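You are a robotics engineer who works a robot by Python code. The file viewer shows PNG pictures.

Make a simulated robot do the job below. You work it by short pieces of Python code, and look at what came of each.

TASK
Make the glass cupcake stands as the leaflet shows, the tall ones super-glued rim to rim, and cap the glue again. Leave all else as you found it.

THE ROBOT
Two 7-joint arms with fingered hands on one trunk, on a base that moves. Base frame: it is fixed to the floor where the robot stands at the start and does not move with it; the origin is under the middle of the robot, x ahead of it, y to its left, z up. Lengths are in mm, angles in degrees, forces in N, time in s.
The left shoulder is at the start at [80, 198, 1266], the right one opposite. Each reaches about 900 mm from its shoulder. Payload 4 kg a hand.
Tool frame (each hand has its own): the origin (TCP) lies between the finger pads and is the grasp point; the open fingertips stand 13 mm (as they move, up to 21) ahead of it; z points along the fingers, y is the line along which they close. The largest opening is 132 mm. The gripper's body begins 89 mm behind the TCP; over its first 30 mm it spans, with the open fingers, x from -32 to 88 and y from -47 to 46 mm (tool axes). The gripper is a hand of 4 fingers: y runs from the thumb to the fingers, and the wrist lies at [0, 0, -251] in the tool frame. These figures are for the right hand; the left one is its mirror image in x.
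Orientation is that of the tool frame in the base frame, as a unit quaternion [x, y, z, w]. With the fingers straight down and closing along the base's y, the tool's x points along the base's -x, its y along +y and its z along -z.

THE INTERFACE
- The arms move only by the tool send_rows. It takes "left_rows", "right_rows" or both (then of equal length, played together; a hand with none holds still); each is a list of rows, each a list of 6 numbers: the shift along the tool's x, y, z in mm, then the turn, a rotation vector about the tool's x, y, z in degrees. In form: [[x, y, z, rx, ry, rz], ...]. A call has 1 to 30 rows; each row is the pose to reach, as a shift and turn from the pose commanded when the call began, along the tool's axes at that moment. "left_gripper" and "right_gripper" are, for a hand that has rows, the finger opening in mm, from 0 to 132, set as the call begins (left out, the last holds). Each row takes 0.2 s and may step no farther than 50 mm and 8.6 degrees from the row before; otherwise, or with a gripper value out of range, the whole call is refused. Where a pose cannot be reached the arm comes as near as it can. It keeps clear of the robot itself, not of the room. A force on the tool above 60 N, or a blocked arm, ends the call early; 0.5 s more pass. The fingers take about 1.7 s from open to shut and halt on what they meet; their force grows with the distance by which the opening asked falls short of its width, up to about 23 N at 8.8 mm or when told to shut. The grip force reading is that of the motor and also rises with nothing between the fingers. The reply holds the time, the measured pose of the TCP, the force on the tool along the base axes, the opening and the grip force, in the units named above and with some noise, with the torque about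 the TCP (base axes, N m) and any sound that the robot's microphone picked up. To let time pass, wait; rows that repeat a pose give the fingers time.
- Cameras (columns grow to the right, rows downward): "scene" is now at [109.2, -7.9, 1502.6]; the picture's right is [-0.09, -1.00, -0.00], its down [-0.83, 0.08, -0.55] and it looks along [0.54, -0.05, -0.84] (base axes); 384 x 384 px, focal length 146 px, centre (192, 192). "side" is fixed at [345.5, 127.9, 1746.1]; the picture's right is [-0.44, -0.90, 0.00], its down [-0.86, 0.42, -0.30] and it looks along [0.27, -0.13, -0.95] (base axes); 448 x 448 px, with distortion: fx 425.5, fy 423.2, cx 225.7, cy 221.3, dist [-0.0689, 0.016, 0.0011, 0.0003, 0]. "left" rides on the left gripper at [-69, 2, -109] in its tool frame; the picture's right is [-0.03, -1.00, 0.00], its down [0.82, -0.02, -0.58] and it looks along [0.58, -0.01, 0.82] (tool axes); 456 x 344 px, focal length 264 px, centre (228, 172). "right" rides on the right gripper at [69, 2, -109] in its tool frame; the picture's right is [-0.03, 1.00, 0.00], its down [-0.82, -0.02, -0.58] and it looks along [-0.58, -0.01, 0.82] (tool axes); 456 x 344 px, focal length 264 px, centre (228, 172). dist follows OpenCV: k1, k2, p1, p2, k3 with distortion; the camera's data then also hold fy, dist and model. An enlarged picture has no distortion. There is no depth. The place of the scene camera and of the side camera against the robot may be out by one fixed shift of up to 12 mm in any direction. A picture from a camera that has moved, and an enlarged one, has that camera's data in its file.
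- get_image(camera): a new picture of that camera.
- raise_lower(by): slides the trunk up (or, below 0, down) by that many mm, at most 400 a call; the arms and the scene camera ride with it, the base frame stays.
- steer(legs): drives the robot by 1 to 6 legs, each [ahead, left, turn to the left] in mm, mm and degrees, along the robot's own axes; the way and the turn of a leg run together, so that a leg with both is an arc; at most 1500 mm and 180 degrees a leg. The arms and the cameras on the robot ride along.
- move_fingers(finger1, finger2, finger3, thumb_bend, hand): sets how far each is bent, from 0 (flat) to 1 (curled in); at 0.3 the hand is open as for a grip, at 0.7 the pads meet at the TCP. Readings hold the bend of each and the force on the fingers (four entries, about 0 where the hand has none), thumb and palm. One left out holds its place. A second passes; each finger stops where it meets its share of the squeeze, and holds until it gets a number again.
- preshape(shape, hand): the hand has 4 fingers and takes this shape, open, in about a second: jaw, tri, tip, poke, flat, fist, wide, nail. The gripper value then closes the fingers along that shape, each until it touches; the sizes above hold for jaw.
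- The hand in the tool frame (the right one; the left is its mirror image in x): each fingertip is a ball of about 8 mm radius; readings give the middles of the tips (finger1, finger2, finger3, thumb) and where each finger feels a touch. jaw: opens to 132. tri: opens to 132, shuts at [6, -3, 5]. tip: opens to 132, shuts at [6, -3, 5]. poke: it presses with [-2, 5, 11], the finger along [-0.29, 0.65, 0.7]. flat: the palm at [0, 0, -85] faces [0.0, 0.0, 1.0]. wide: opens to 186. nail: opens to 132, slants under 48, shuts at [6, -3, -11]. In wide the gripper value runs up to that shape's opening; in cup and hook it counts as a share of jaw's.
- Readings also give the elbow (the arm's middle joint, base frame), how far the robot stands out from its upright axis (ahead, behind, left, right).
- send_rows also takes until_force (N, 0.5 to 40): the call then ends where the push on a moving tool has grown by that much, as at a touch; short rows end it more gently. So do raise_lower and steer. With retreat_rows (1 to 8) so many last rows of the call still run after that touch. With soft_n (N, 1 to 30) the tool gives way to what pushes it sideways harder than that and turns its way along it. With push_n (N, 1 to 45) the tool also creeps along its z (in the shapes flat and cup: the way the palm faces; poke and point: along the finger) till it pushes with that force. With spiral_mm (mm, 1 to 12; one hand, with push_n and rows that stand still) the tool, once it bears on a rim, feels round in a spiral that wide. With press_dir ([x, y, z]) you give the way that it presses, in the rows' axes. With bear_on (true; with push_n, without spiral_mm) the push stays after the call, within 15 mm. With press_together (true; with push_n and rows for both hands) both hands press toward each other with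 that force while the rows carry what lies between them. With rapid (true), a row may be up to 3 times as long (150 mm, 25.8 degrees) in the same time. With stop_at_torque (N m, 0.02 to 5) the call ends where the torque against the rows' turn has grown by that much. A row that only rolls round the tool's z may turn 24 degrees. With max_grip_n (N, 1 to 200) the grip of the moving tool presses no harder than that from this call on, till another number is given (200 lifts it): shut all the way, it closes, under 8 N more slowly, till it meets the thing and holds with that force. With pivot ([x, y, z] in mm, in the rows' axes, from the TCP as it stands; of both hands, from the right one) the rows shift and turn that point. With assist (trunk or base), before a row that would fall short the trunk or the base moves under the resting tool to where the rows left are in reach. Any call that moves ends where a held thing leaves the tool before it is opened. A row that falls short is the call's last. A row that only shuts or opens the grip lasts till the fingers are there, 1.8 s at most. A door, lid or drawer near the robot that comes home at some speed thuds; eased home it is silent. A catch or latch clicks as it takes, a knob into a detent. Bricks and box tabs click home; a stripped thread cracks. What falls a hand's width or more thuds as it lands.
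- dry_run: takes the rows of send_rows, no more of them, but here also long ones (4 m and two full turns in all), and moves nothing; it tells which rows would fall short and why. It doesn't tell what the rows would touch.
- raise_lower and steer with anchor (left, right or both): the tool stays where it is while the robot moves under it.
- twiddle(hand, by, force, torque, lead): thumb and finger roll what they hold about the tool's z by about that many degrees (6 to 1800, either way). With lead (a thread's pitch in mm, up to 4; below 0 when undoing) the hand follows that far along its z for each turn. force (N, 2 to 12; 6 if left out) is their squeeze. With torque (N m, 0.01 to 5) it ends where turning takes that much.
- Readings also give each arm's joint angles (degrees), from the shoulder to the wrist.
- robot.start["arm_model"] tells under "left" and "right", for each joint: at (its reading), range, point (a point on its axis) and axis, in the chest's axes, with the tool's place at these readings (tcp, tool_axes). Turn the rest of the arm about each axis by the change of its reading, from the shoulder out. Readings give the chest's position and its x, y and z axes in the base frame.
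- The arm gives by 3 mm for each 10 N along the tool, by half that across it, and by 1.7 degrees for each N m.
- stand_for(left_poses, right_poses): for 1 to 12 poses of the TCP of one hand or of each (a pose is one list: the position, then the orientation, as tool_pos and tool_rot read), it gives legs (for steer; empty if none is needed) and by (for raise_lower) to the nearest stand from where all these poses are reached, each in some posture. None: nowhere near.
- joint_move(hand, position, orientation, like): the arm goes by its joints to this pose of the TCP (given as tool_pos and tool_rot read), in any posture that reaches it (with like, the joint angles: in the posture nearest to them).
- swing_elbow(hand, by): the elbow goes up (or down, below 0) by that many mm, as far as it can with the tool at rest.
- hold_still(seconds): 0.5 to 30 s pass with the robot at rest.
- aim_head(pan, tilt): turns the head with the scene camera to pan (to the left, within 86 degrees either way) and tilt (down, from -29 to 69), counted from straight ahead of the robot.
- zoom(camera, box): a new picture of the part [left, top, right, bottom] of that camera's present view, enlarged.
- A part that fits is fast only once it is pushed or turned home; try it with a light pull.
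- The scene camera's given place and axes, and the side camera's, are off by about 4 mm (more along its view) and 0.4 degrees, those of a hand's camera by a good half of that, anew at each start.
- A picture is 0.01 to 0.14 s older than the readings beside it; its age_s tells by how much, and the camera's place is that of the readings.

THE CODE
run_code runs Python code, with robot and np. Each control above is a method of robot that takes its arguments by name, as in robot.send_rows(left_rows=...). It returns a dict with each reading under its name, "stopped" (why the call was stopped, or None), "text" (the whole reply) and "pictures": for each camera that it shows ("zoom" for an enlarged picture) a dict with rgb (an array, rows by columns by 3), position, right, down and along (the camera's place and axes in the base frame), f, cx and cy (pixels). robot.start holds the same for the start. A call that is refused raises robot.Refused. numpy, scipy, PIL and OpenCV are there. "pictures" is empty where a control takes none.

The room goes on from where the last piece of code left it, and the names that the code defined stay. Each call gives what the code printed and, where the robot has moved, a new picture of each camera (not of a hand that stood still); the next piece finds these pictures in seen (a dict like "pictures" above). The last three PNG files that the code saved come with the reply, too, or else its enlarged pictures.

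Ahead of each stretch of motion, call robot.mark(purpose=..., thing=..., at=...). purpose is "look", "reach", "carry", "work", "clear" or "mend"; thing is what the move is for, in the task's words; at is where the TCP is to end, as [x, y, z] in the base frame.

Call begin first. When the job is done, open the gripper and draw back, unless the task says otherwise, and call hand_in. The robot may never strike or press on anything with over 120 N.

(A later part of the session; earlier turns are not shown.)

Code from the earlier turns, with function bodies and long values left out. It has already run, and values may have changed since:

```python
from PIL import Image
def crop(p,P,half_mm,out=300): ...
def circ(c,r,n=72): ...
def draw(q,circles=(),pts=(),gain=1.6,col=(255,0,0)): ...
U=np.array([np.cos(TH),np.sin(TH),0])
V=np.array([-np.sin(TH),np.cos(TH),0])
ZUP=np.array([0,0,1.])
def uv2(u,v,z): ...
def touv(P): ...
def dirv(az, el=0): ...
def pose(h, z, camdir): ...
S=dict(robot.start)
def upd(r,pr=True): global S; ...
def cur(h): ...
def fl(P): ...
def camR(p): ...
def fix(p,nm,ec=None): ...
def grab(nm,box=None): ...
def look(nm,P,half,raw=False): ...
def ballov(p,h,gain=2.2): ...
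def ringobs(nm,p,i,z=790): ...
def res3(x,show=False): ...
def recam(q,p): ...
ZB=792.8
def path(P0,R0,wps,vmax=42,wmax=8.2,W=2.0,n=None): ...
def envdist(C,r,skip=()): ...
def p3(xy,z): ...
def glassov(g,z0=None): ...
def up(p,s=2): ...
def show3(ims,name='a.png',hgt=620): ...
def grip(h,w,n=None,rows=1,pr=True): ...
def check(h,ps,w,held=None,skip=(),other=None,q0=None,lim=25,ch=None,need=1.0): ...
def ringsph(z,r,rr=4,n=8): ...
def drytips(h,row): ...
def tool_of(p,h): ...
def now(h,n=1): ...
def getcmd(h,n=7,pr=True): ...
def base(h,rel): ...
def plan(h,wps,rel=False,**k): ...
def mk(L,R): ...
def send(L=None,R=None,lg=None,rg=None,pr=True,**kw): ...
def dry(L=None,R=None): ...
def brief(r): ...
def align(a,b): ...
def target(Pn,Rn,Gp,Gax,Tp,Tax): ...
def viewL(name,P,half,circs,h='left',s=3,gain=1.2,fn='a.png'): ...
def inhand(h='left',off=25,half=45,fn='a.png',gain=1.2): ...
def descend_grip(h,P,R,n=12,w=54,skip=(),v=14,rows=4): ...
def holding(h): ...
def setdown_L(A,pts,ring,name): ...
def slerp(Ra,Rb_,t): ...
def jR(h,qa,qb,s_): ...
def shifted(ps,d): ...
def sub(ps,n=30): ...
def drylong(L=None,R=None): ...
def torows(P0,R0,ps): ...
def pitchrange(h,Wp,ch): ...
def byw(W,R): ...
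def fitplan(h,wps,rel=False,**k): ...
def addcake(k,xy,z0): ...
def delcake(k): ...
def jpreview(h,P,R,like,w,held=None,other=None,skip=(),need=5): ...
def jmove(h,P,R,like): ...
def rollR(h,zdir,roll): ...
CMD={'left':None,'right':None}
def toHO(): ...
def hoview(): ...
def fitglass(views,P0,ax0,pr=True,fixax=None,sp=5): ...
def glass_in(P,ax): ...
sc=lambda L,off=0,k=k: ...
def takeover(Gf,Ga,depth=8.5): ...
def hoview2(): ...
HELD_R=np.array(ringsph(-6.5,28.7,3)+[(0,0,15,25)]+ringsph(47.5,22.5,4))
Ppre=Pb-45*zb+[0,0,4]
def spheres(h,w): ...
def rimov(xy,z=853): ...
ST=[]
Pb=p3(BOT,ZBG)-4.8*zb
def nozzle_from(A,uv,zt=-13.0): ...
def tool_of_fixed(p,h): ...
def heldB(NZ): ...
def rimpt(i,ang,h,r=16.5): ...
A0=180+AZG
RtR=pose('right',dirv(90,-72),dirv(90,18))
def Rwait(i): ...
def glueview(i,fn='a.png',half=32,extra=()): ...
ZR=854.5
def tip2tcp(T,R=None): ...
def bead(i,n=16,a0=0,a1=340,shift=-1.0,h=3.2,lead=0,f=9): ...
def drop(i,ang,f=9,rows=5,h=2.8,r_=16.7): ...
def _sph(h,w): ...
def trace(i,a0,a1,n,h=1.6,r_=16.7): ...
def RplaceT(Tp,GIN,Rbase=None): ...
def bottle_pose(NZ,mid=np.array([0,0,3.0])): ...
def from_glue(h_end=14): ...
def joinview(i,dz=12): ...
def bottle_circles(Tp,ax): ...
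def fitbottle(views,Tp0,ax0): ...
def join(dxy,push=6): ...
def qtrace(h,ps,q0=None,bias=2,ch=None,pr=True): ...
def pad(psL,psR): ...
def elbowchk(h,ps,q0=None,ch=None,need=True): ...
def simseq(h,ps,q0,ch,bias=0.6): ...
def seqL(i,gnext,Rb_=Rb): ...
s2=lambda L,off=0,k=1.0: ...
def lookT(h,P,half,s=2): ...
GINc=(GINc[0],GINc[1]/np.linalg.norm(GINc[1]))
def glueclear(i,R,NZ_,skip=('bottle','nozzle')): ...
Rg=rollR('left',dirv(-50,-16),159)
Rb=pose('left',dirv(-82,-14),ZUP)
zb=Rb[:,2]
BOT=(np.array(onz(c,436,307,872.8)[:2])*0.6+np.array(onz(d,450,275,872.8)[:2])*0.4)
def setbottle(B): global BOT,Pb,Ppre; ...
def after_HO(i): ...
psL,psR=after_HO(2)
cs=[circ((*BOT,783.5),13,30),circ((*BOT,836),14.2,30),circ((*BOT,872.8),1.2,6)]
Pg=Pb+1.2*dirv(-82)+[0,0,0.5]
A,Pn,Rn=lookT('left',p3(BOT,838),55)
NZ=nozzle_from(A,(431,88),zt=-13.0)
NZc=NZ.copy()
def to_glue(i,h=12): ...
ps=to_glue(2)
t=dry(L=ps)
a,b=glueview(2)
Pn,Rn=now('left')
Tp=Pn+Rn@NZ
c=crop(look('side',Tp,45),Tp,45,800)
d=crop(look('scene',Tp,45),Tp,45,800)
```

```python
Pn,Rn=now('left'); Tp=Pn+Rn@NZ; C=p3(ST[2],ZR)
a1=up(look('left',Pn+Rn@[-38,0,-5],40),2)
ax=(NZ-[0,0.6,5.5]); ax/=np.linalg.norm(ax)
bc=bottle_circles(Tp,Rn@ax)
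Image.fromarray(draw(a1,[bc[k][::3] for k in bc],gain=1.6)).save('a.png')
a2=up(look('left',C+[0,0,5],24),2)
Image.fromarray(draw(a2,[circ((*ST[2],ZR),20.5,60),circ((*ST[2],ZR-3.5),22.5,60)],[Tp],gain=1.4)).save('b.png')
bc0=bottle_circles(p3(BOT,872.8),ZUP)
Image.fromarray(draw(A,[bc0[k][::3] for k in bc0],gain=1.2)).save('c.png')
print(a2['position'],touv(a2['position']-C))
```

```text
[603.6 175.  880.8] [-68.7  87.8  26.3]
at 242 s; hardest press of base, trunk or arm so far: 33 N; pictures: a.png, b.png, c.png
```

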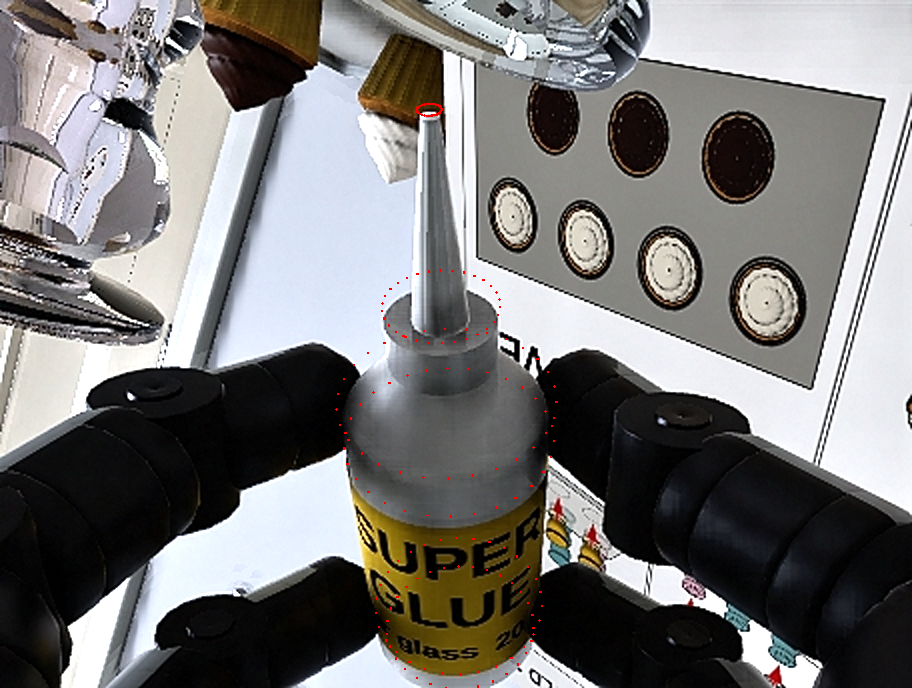

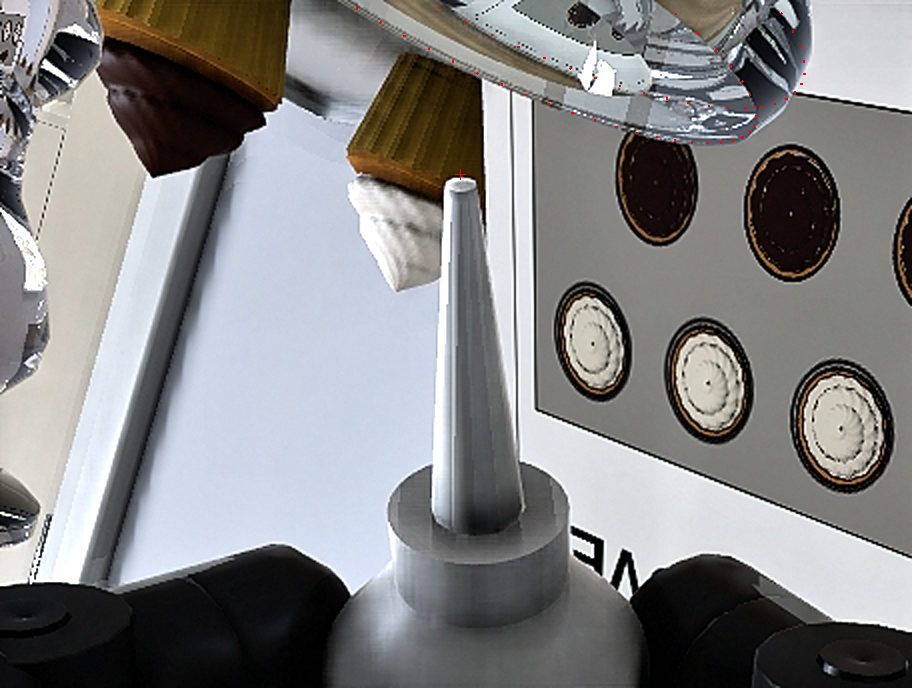

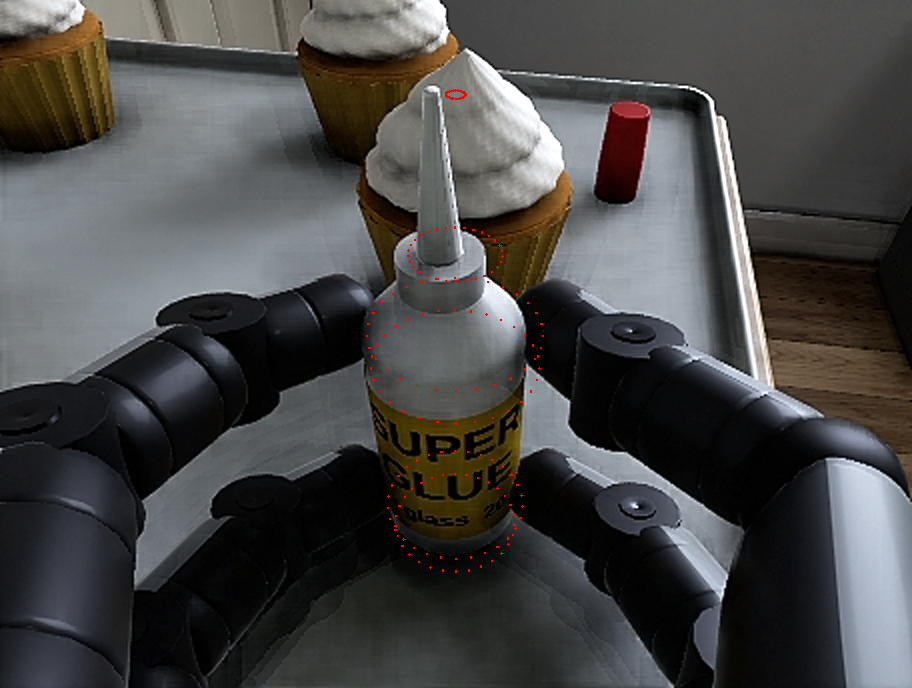

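```python
def setNZ(pic,uv,zt):
    global NZ,NZc
    NZ=nozzle_from(pic,uv,zt); Pn,Rn=now('left'); Pc,Rc_=base('left',False); NZc=Rc_.T@(Pn+Rn@NZ-Pc); print('NZ',NZ,'NZc',NZc)
setNZ(a2,(461,186),-12.5)
def rimcheck(i,fn='b.png'):
    Pn,Rn=now('left'); Tp=Pn+Rn@NZ; C=p3(ST[i],ZR)
    a2=up(look('left',Tp,20),2); Image.fromarray(draw(a2,[circ((*ST[i],ZR),20.5,60),circ((*ST[i],ZR),12.5,40)],[Tp,p3(Tp[:2],ZR)],gain=1.4)).save(fn)
    d_=touv(Tp-C); print('tip rel',d_,'r %.1f'%np.hypot(*d_[:2])); return a2
ps=plan('left',[(tip2tcp(rimpt(2,A0,1.9,16.7)),Rg,5)],W=1)
robot.mark(purpose='work',thing='super glue on the rim of the teal glass',at=fl(ps[-1][0]))
r=send(L=ps); a2=rimcheck(2)
```

```text
NZ [-56.5   2.3 -12.5] NZc [-55.7   2.2 -12.9]
t 242.7 stopped None | chest z 1345.0
  l [688.6  84.6 903.2] z [0.617, -0.736, -0.277] F [-0.5, 1.0, -1.2] w 20.0 gf 3.6 q [-6, -14, 36, 61, 87, -52, -138]
  r [ 656.4   19.5 1041.9] z [-0.0, 0.311, -0.951] F [0.6, 0.2, -1.6] w 30.2 gf 11.6 q [-3, 6, 79, 26, 74, -141, 65]
   left_touch [[-18.1, 13.0, 3.7], [17.4, 14.5, 6.3], [18.3, -12.8, 6.7], [-17.5, -11.8, 4.9]]
   right_touch [[15.0, 20.6, 7.8], [-17.0, 22.4, 1.2], [-14.9, -21.1, 8.3], [14.9, -22.2, -6.5]]
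   hardest press of base, trunk or arm so far 33 N
tip rel [-8.5 12.7  1.7] r 15.3
at 243 s; hardest press of base, trunk or arm so far: 33 N; pictures: scene, left, side, b.png
```

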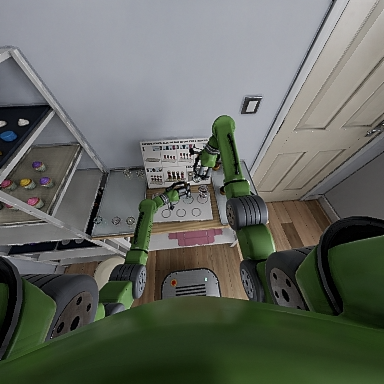

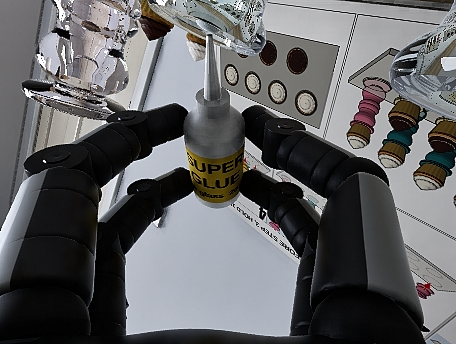

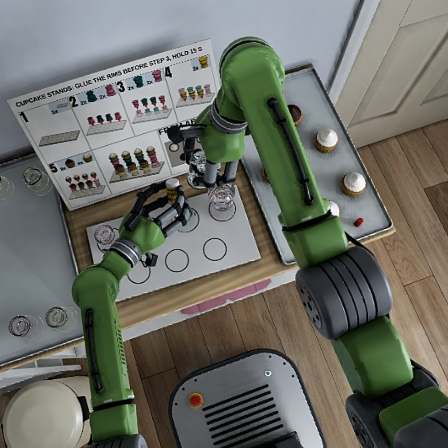

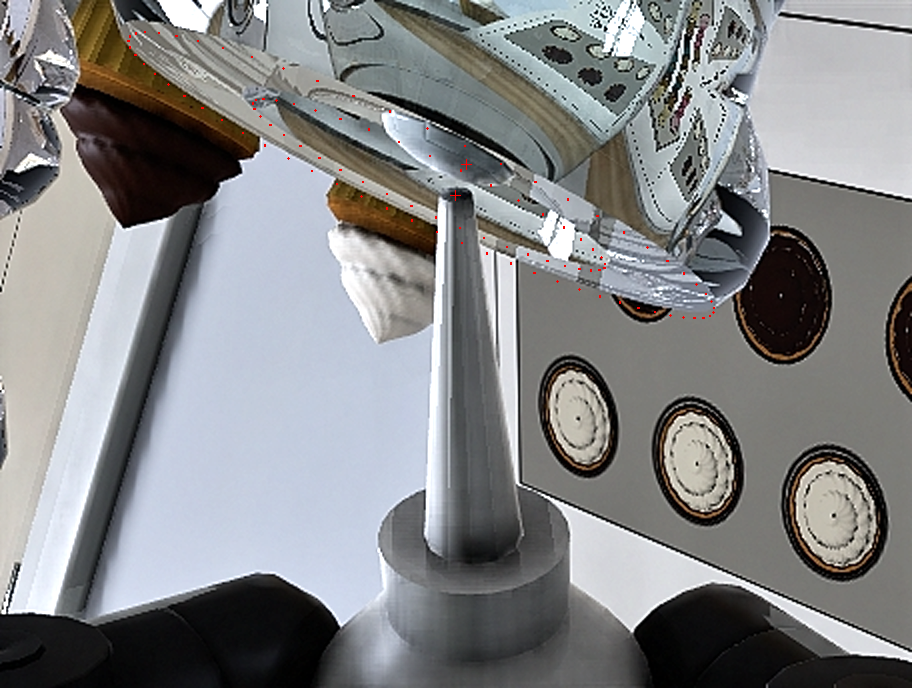

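```python
def trace(i,a0,a1,n,h=1.8,r_=16.7):
    base('left',False)
    s_=np.linspace(0,1,n+1)[1:]
    ps=[(tip2tcp(rimpt(i,a0+(a1-a0)*t_,h,r_)),Rg) for t_ in s_]
    check('left',ps,22,heldB(NZ)[:-2],skip=('bottle','nozzle'),other=('right',-32,[cur('right')]),need=4)
    return send(L=ps)
robot.mark(purpose='work',thing='super glue round the rim of the teal glass',at=fl(tip2tcp(rimpt(2,A0+345,1.8))))
r=trace(2,A0,A0+345,23); a2=rimcheck(2)
```

```text
check left 23 rows; ik (0.0, 0.0, 22) q [  -5.4   -4.9   18.    74.2   84.5  -53.6 -132.9] {'B2': (13.2, 22, 30), 'B1': (16.1, 0, 2), 'T3': (21.4, 8, 5), 'T3f': (17.9, 9, 6)}
t 247.8 stopped None | chest z 1349.7
  l [693.1  88.5 901.5] z [0.616, -0.737, -0.278] F [-0.8, 0.8, 0.0] w 20.4 gf 3.4 q [-5, -12, 35, 61, 88, -52, -138]
  r [ 656.    19.4 1041.6] z [-0.0, 0.311, -0.951] F [-0.1, 0.0, -2.0] w 30.0 gf 12.1 q [-3, 6, 79, 27, 74, -141, 65]
   left_touch [[-17.5, 15.5, 4.3], [18.0, 14.3, 5.7], [18.1, -12.1, 7.2], [-17.6, -11.7, 4.4]]
   right_touch [[13.9, 21.1, 7.2], [-17.0, 22.7, 1.4], [-14.7, -21.6, 7.6], [14.7, -22.1, -6.2]]
   hardest press of base, trunk or arm so far 33 N
tip rel [-4.3 15.6  0.1] r 16.1
at 248 s; hardest press of base, trunk or arm so far: 33 N; pictures: scene, left, side, b.png
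```

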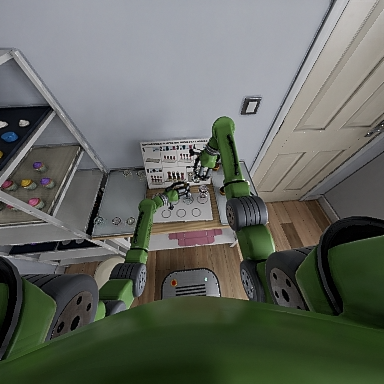

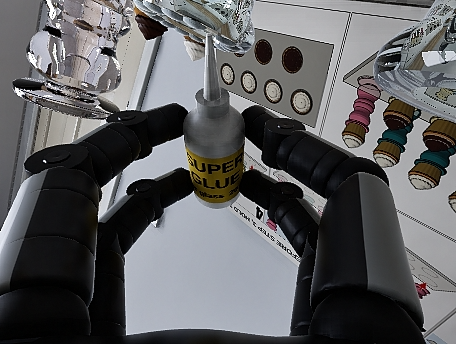

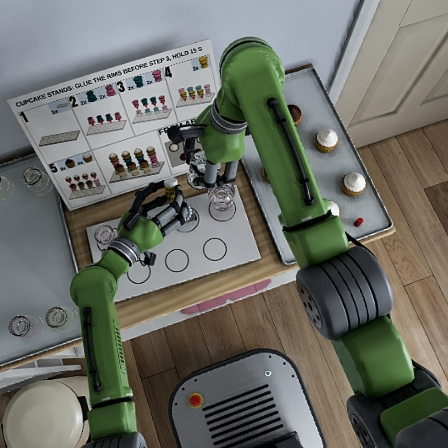

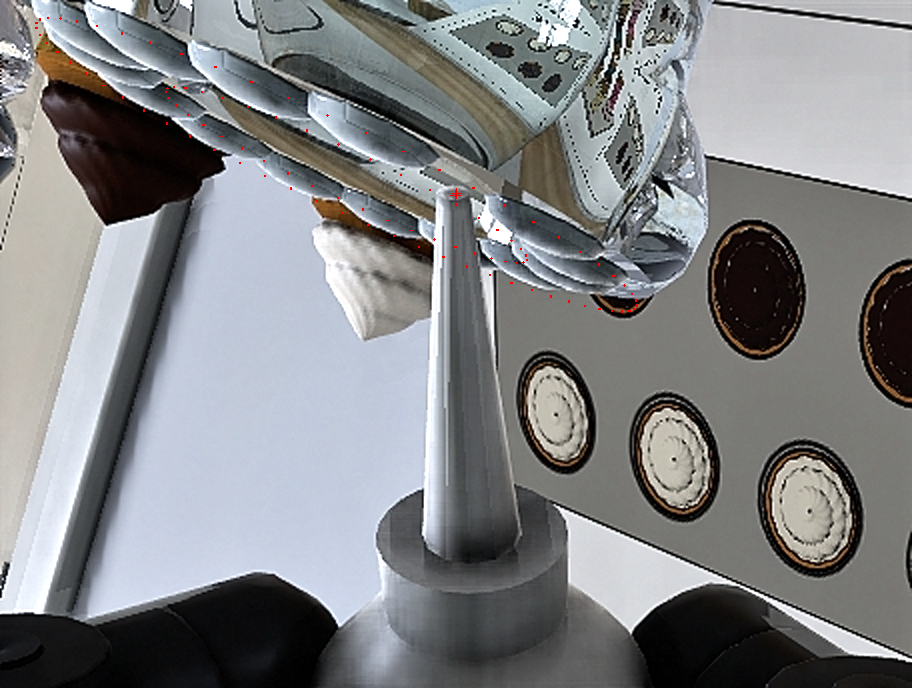

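```python
def from_glue(ax,h_end=7):
    P0,R0=base('left',False)
    Re=align(Rb@ax,ZUP)@Rb; Pe=Pg+[0,0,h_end]
    m2=P0+[0,0,26]-62*U+12*V; m1=Pe+[0,0,68]+25*V
    return fitplan('left',[(P0+[0,0,16],R0,7),(m2,rollR('left',dirv(-58,-16),135),30),((m1+m2)/2+[0,0,10]-14*U,rollR('left',dirv(-70,-16),85),40),(m1,rollR('left',dirv(-80,-15),30),40),(Pe+[0,0,16],Re,25),(Pe,Re,10)]),Pe,Re
BAX=Rb.T@ZUP+[0,0.035,-0.01]; BAX/=np.linalg.norm(BAX)
psL,Pe,Re=from_glue(BAX)
Ph,Rh=RplaceT(p3(ST[2],ZR+12),GINc); print(Ph)
PR0,RR0=base('right',False)
psR=[(PR0,RR0)]*12+fitplan('right',[(Ph+[0,0,45],Rh,16),(Ph,Rh,10)])
psL,psR=pad(psL,psR); print(len(psL))
check('left',psL,22,heldB(NZ),skip=('bottle','nozzle'),other=('right',-32,psR),need=None); check('right',psR,32,HELD_R,other=('left',22,psL),need=None)
elbowchk('left',psL); elbowchk('right',psR); t=dry(L=psL,R=psR)
```

```text
[659.7  81.7 915.5]
25
 check left 25 rows; ik (0.0, 0.0, 24) q [-32.4  11.2  18.6  32.8 109.9 -55.3 -11.4] {'table': (8.1, 24, 27), 'board': (20.2, 24, 14), 'lips': (10.2, 24, 12), 'B2': (2.5, 0, 32), 'B1': (17.9, 0, 2), 'T3': (19.9, 10, 27), 'T3f': (15.4, 10, 27)}
 check right 25 rows; ik (0.0, 0.0, 24) q [ -19.8   12.2   54.8   32.3   41.7 -123.1   62.5] {'B2': (9.2, 24, 43)}
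    left minJ2 -27 at 9; trunk margin 11 at 6 [7.0, 201.0, -152.0] |J6|min 53 end [-32, 9, 30, 19, 114, -56, -17]
    right minJ2 6 at 12; trunk margin 58 at 20 [112.0, 185.0, -164.0] |J6|min 123 end [-20, 12, 54, 33, 42, -123, 63]
 dry: every row is in reach
at 248 s; hardest press of base, trunk or arm so far: 33 N; pictures: scene, side
```

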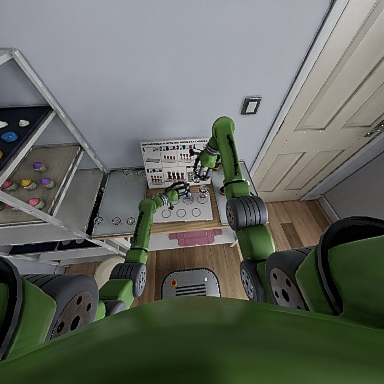

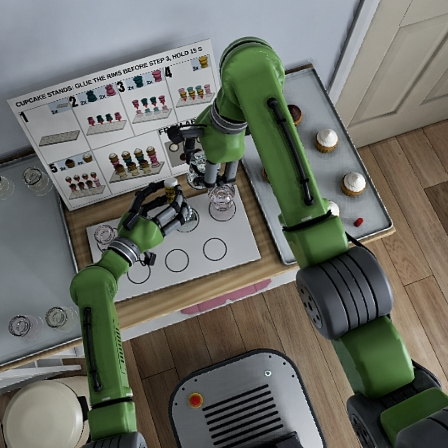

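```python
robot.mark(purpose='carry',thing='glue bottle back to its place; upper teal glass over the glued rim',at=fl(Pe))
r=send(L=psL,R=psR); assert holding('left') and holding('right')
def joinview(i):
    C=p3(ST[i],ZR)
    b,Pn,Rn=lookT('right',C+[0,0,-5],40,s=3); c=crop(look('side',C,55),C,55,700); d=crop(look('scene',C,55),C,55,700)
    gm=glass_in(Pn+Rn@GINc[0],Rn@GINc[1]); lo=glass_in(p3(ST[i],ZB),ZUP)
    def dd(x):
        y=dict(x); y['rgb']=draw(x,gm,gain=1.3); return draw(y,lo,gain=1,col=(0,255,0))
    Image.fromarray(dd(b)).save('a.png'); show3([dd(c),dd(d)],'b.png',700)
    print('now',Pn,'read',cur('right')[0],'cmd',CMD['right'] and CMD['right'][0])
    return b,c,d
b,c,d=joinview(2)
Al,Pn,Rn=lookT('left',p3(BOT,838),55); bc=bottle_circles(Pn+Rn@NZ,Rn@BAX); Image.fromarray(draw(Al,[bc[k][::3] for k in bc],gain=1.2)).save('c.png')
```

```text
t 253.3 stopped None | chest z 1349.8
  l [ 527.5 -135.2  820.3] z [0.143, -0.957, -0.252] F [-0.6, 0.5, -1.3] w 20.8 gf 3.9 q [-32, 10, 30, 19, 114, -56, -17]
  r [660.1  82.8 914.7] z [0.008, -0.012, -1.0] F [-0.2, 0.4, -1.7] w 30.4 gf 11.8 q [-20, 12, 54, 34, 42, -124, 63]
   left_touch [[-18.2, 15.5, 2.5], [18.6, 14.5, 5.9], [18.2, -13.3, 6.2], [-17.5, -11.7, 3.8]]
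   right_touch [[13.3, 19.9, 8.5], [-17.2, 22.8, 1.6], [-15.4, -20.2, 6.7], [15.7, -21.8, -6.3]]
   hardest press of base, trunk or arm so far 33 N
now [659.9  81.  914.5] read [660.1  82.8 914.7] cmd [659.7  81.7 915.5]
at 253 s; hardest press of base, trunk or arm so far: 33 N; pictures: scene, right, left, side, a.png, b.png, c.png
```

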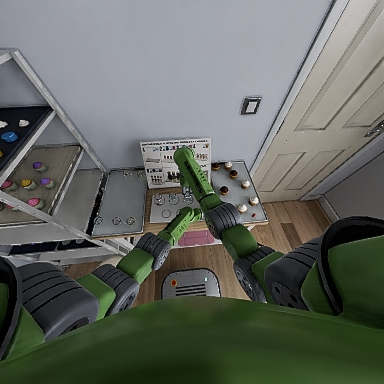

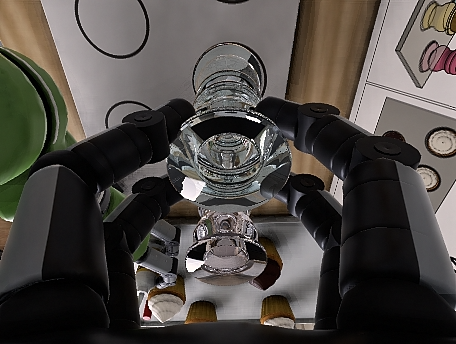

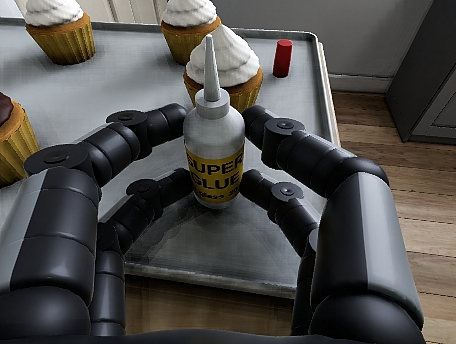

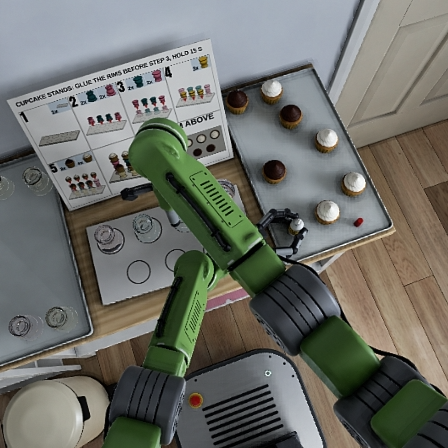

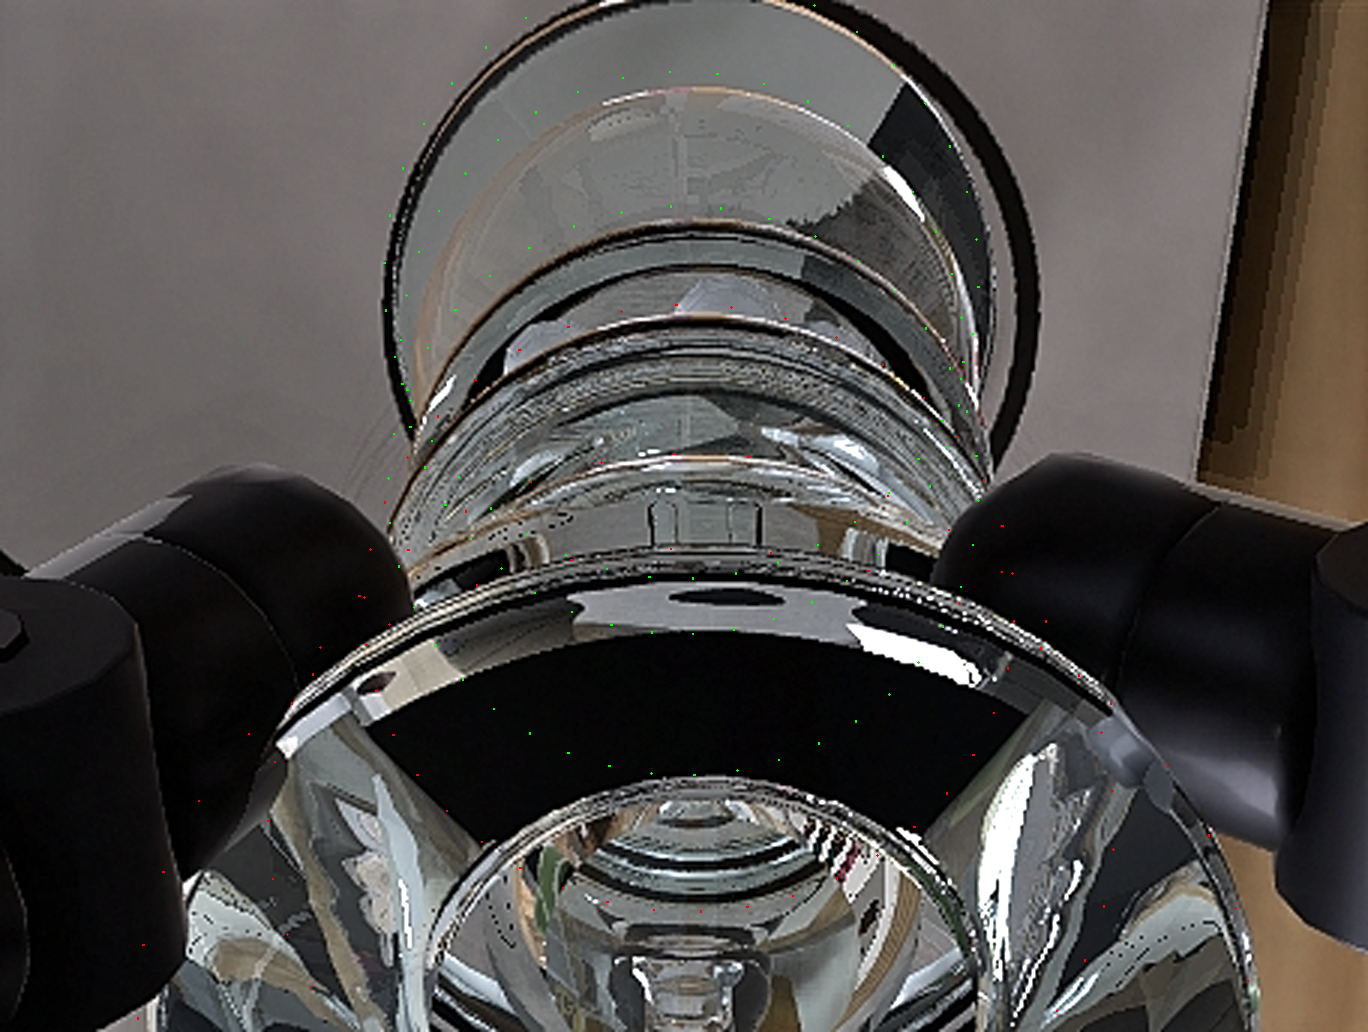

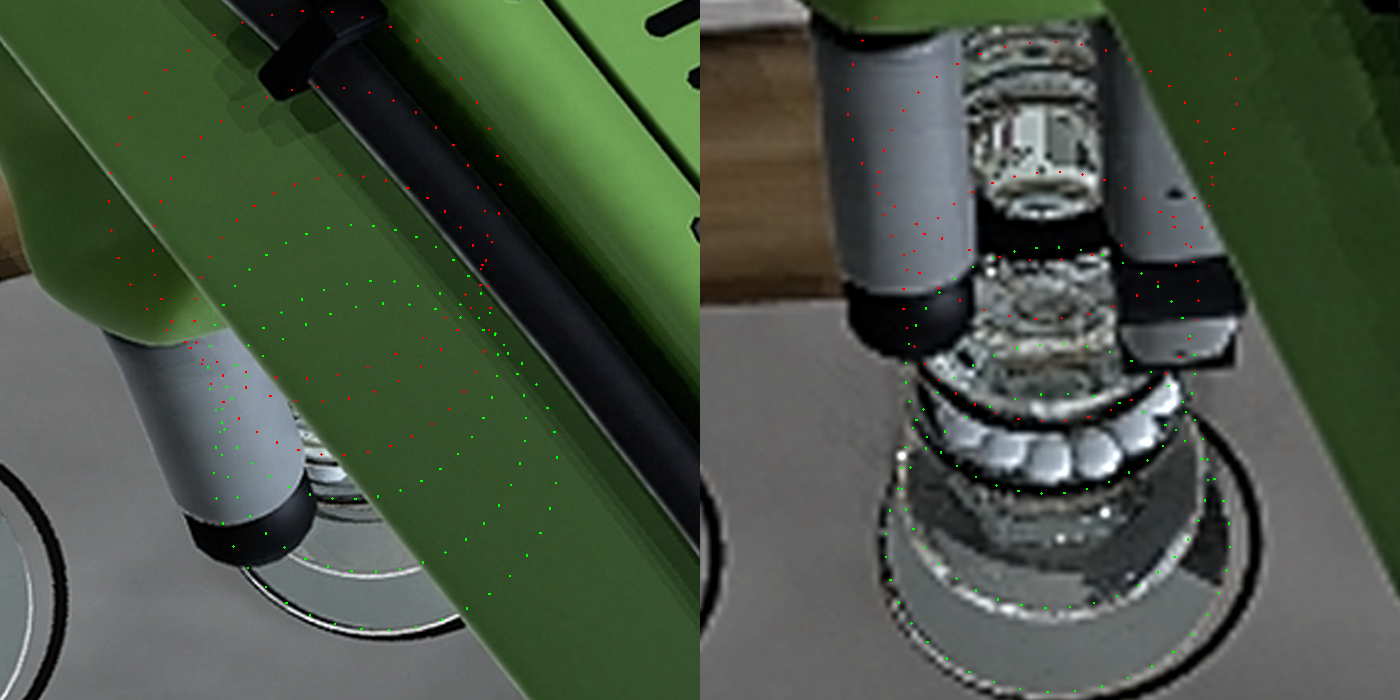

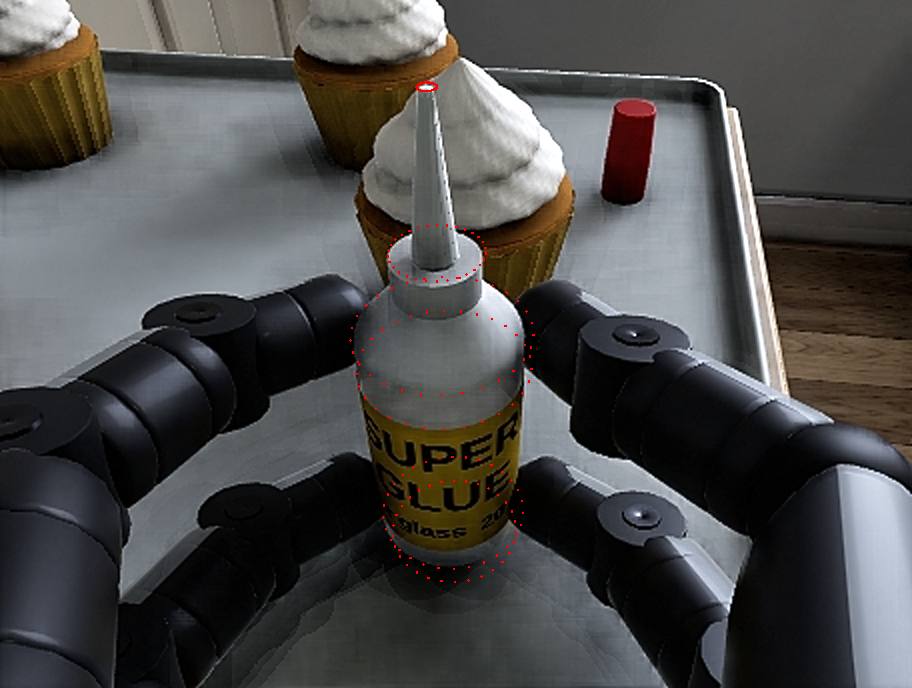

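```python
def joinfit(i,b,lo,upp):
    Pn,Rn=now('right')
    Gl,Al_=fitglass([(b,lo)],p3(ST[i],ZB),ZUP,fixax=0.002,sp=np.array([5,5,0.3]))
    Gu,Au=fitglass([(b,upp)],Pn+Rn@GINc[0],Rn@GINc[1],fixax=0.012,sp=np.array([5,5,0.6]))
    rl=Gl+60.3*Al_; ru=Gu+60.3*Au; print('lower rim',rl,'upper rim',ru,'offset',rl-ru); return rl-ru
off=joinfit(2,b,{'foot':[(391,300),(425,150),(520,45),(910,80),(995,280)],'rim':[(700,219),(540,270),(860,268),(440,385),(960,385)],'belly':[(695,88)]},
 {'rim':[(700,316),(540,352),(860,350),(420,470),(965,462)],'foot':[(705,547),(420,617),(1000,620),(280,735),(1130,730),(1258,1000),(188,890)]})
def setdown_bottle():
    P0,R0=base('left',False)
    robot.mark(purpose='carry',thing='glue bottle, set down',at=fl(P0-[0,0,7]))
    r=send(L=plan('left',[(P0-[0,0,11],R0,2.5)],W=1),until_force=2.2)
    assert r['stopped']
    robot.mark(purpose='clear',thing='glue bottle',at=S['left_tool_pos'])
    grip('left',52,pr=False)
setdown_bottle()
Al,Pn,Rn=lookT('left',p3(BOT,838),55); Image.fromarray(draw(Al,cs,gain=1.2)).save('c.png')
```

```text
foot [663.3  79.3 792.8] axis [0.0, 0.001, 1.0] res [ 0.3 -0.1 -0.7 -0.5  0.2  0.5  0.2  0.4  0.2  0.3 -0.9]
foot [663.   78.8 925.5] axis [-0.001, 0.013, -1.0] res [-0.1  0.1  0.4  0.1 -0.1  0.3  0.1  0.  -0.5 -0.6 -0.4 -0.9]
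lower rim [663.3  79.4 853.1] upper rim [662.9  79.6 865.2] offset [  0.4  -0.2 -12.1]
t 254.8 stopped stopped in row 5 (left hand): the force on the tool changed by as much as was asked; the commanded pose now lies on the row's line, as far along as the tool got | chest z 1349.8
  l [ 527.5 -134.5  815.5] z [0.143, -0.957, -0.252] F [0.2, -0.1, 1.2] w 20.9 gf 3.7 q [-33, 11, 28, 19, 115, -56, -19]
  r [660.3  82.8 914.7] z [0.008, -0.012, -1.0] F [-0.9, 0.8, -1.4] w 30.4 gf 12.0 q [-20, 12, 54, 34, 42, -124, 63]
   left_touch [[-17.8, 15.0, 4.0], [17.9, 13.7, 6.1], [17.9, -13.2, 6.6], [-17.7, -12.1, 3.8]]
   right_touch [[14.4, 20.1, 8.1], [-17.5, 22.9, 1.7], [-15.0, -20.9, 7.7], [14.4, -21.9, -6.0]]
   hardest press of base, trunk or arm so far 33 N
   stopped in row 5 (left hand) the force on the tool changed by as much as was asked; the commanded pose now lies on the row's line, as far along as the tool got
   tips [[-18.6, 33.9, 5.3], [17.9, 33.6, 5.8], [18.2, -34.1, 6.2], [-18.8, -32.8, 6.3]] ff [0.0, 0.0, 0.0, 0.0, 0.0, 0.1]
at 257 s; hardest press of base, trunk or arm so far: 33 N; pictures: scene, left, side, c.png
```

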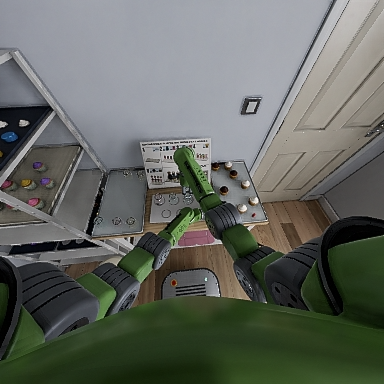

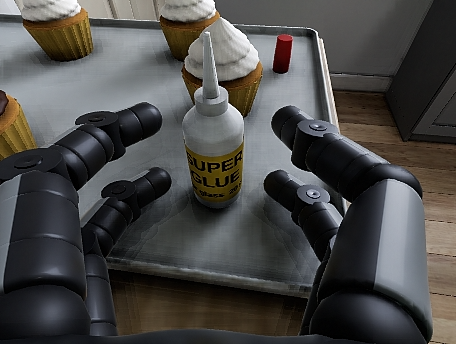

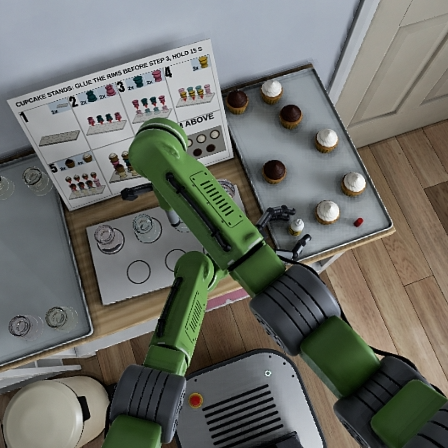

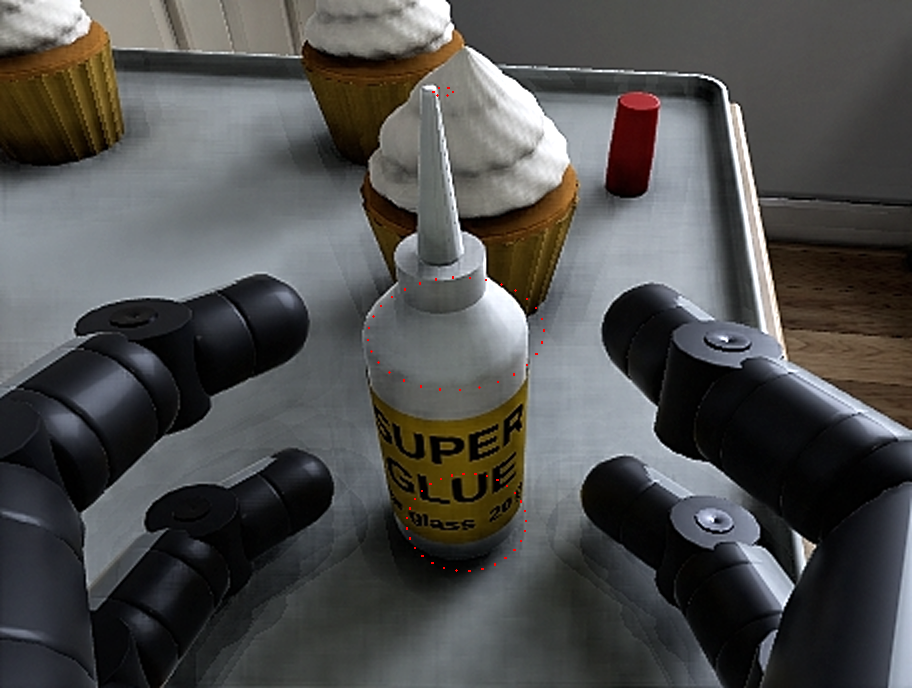

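```python
def join(off,push=6):
    P0,R0=base('right',False); Pt=P0+off
    robot.mark(purpose='work',thing='upper glass, pressed on the glued rim and held 15 s',at=fl(Pt))
    ps=plan('right',[(Pt+[0,0,5],R0,4),(Pt-[0,0,7],R0,2)],W=1)
    r=send(R=ps,until_force=3.5)
    assert r['stopped']
    r=upd(robot.send_rows(right_rows=[[0]*6]*5,push_n=push,bear_on=True)); CMD['right']=None
    print(S['right_wrist_torque'],S['right_fingertips'])
    return r
join(off)
r=upd(robot.hold_still(17))
b,c,d=joinview(2)
```

```text
t 258.7 stopped stopped in row 8 (right hand): the force on the tool changed by as much as was asked; the commanded pose now lies on the row's line, as far along as the tool got | chest z 1349.8
  l [ 527.5 -135.5  816.1] z [0.142, -0.957, -0.253] F [-0.1, -1.0, 0.3] w 49.7 gf 0.0 q [-32, 11, 28, 19, 115, -56, -18]
  r [660.1  81.1 902.4] z [0.008, -0.012, -1.0] F [-0.7, 0.1, -0.4] w 30.5 gf 12.2 q [-20, 12, 52, 34, 41, -121, 61]
   right_touch [[14.2, 20.7, 7.7], [-16.8, 23.2, -0.4], [-15.1, -21.7, 8.3], [15.0, -21.7, -5.3]]
   hardest press of base, trunk or arm so far 33 N
   stopped in row 8 (right hand) the force on the tool changed by as much as was asked; the commanded pose now lies on the row's line, as far along as the tool got
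t 260.2 stopped None | chest z 1349.8
  l [ 527.3 -135.5  816.2] z [0.141, -0.957, -0.252] F [0.5, 0.0, 0.3] w 49.7 gf 0.1 q [-32, 11, 28, 19, 115, -56, -18]
  r [660.4  81.1 902.3] z [0.011, -0.015, -1.0] F [-1.6, 0.8, 3.9] w 30.6 gf 12.0 q [-20, 13, 52, 34, 40, -121, 61]
   left_mean force [-0.18, -0.02, -0.11]
   right_mean force [-1.53, -0.05, 3.47]
   right_still pressing with 6
   right_touch [[14.1, 19.6, 9.3], [-16.4, 23.1, 1.1], [-15.2, -21.1, 8.8], [14.9, -22.7, -6.7]]
   hardest press of base, trunk or arm so far 33 N
[-0.02, 0.01, -0.03] [[17.9, 21.3, 4.7], [-17.7, 21.4, 4.9], [-18.0, -22.3, 3.9], [20.0, -21.0, 3.5]]
Traceback (most recent call last):
  File "code131", line 11, in <module>
    r=upd(robot.hold_still(17))
          ~~~~~~~~~~~~~~~~^^^^
TypeError: Robot.__getattr__.<locals>.call() takes 0 positional arguments but 1 was given
at 260 s; hardest press of base, trunk or arm so far: 33 N; pictures: scene, right, side
```

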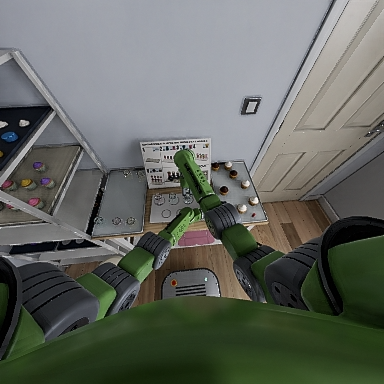

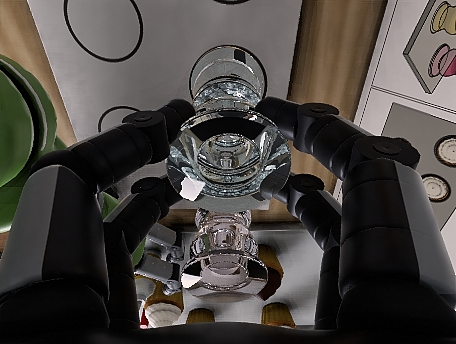

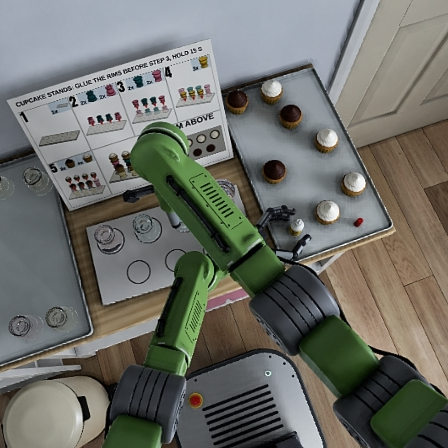

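```python
r=upd(robot.hold_still(seconds=17))
b,c,d=joinview(2)
```

```text
t 277.2 stopped None | chest z 1349.9
  l [ 527.3 -135.6  816.3] z [0.141, -0.957, -0.252] F [0.0, 0.1, -0.2] w 49.7 gf 0.1 q [-32, 11, 28, 19, 115, -56, -18]
  r [660.3  81.2 902.2] z [0.014, -0.015, -1.0] F [-0.1, 0.5, 5.5] w 30.6 gf 11.4 q [-20, 12, 52, 34, 40, -121, 61]
   left_mean force [-0.02, -0.03, 0.03]
   right_mean force [-0.31, -0.36, 4.53]
   right_still pressing with 6
   right_touch [[13.3, 19.9, 8.8], [-16.2, 23.0, 0.4], [-15.4, -21.5, 9.1], [14.7, -22.2, -5.6]]
   hardest press of base, trunk or arm so far 33 N
now [660.6  80.2 900.8] read [660.3  81.2 902.2] cmd None
at 277 s; hardest press of base, trunk or arm so far: 33 N; pictures: scene, side, a.png, b.png
```

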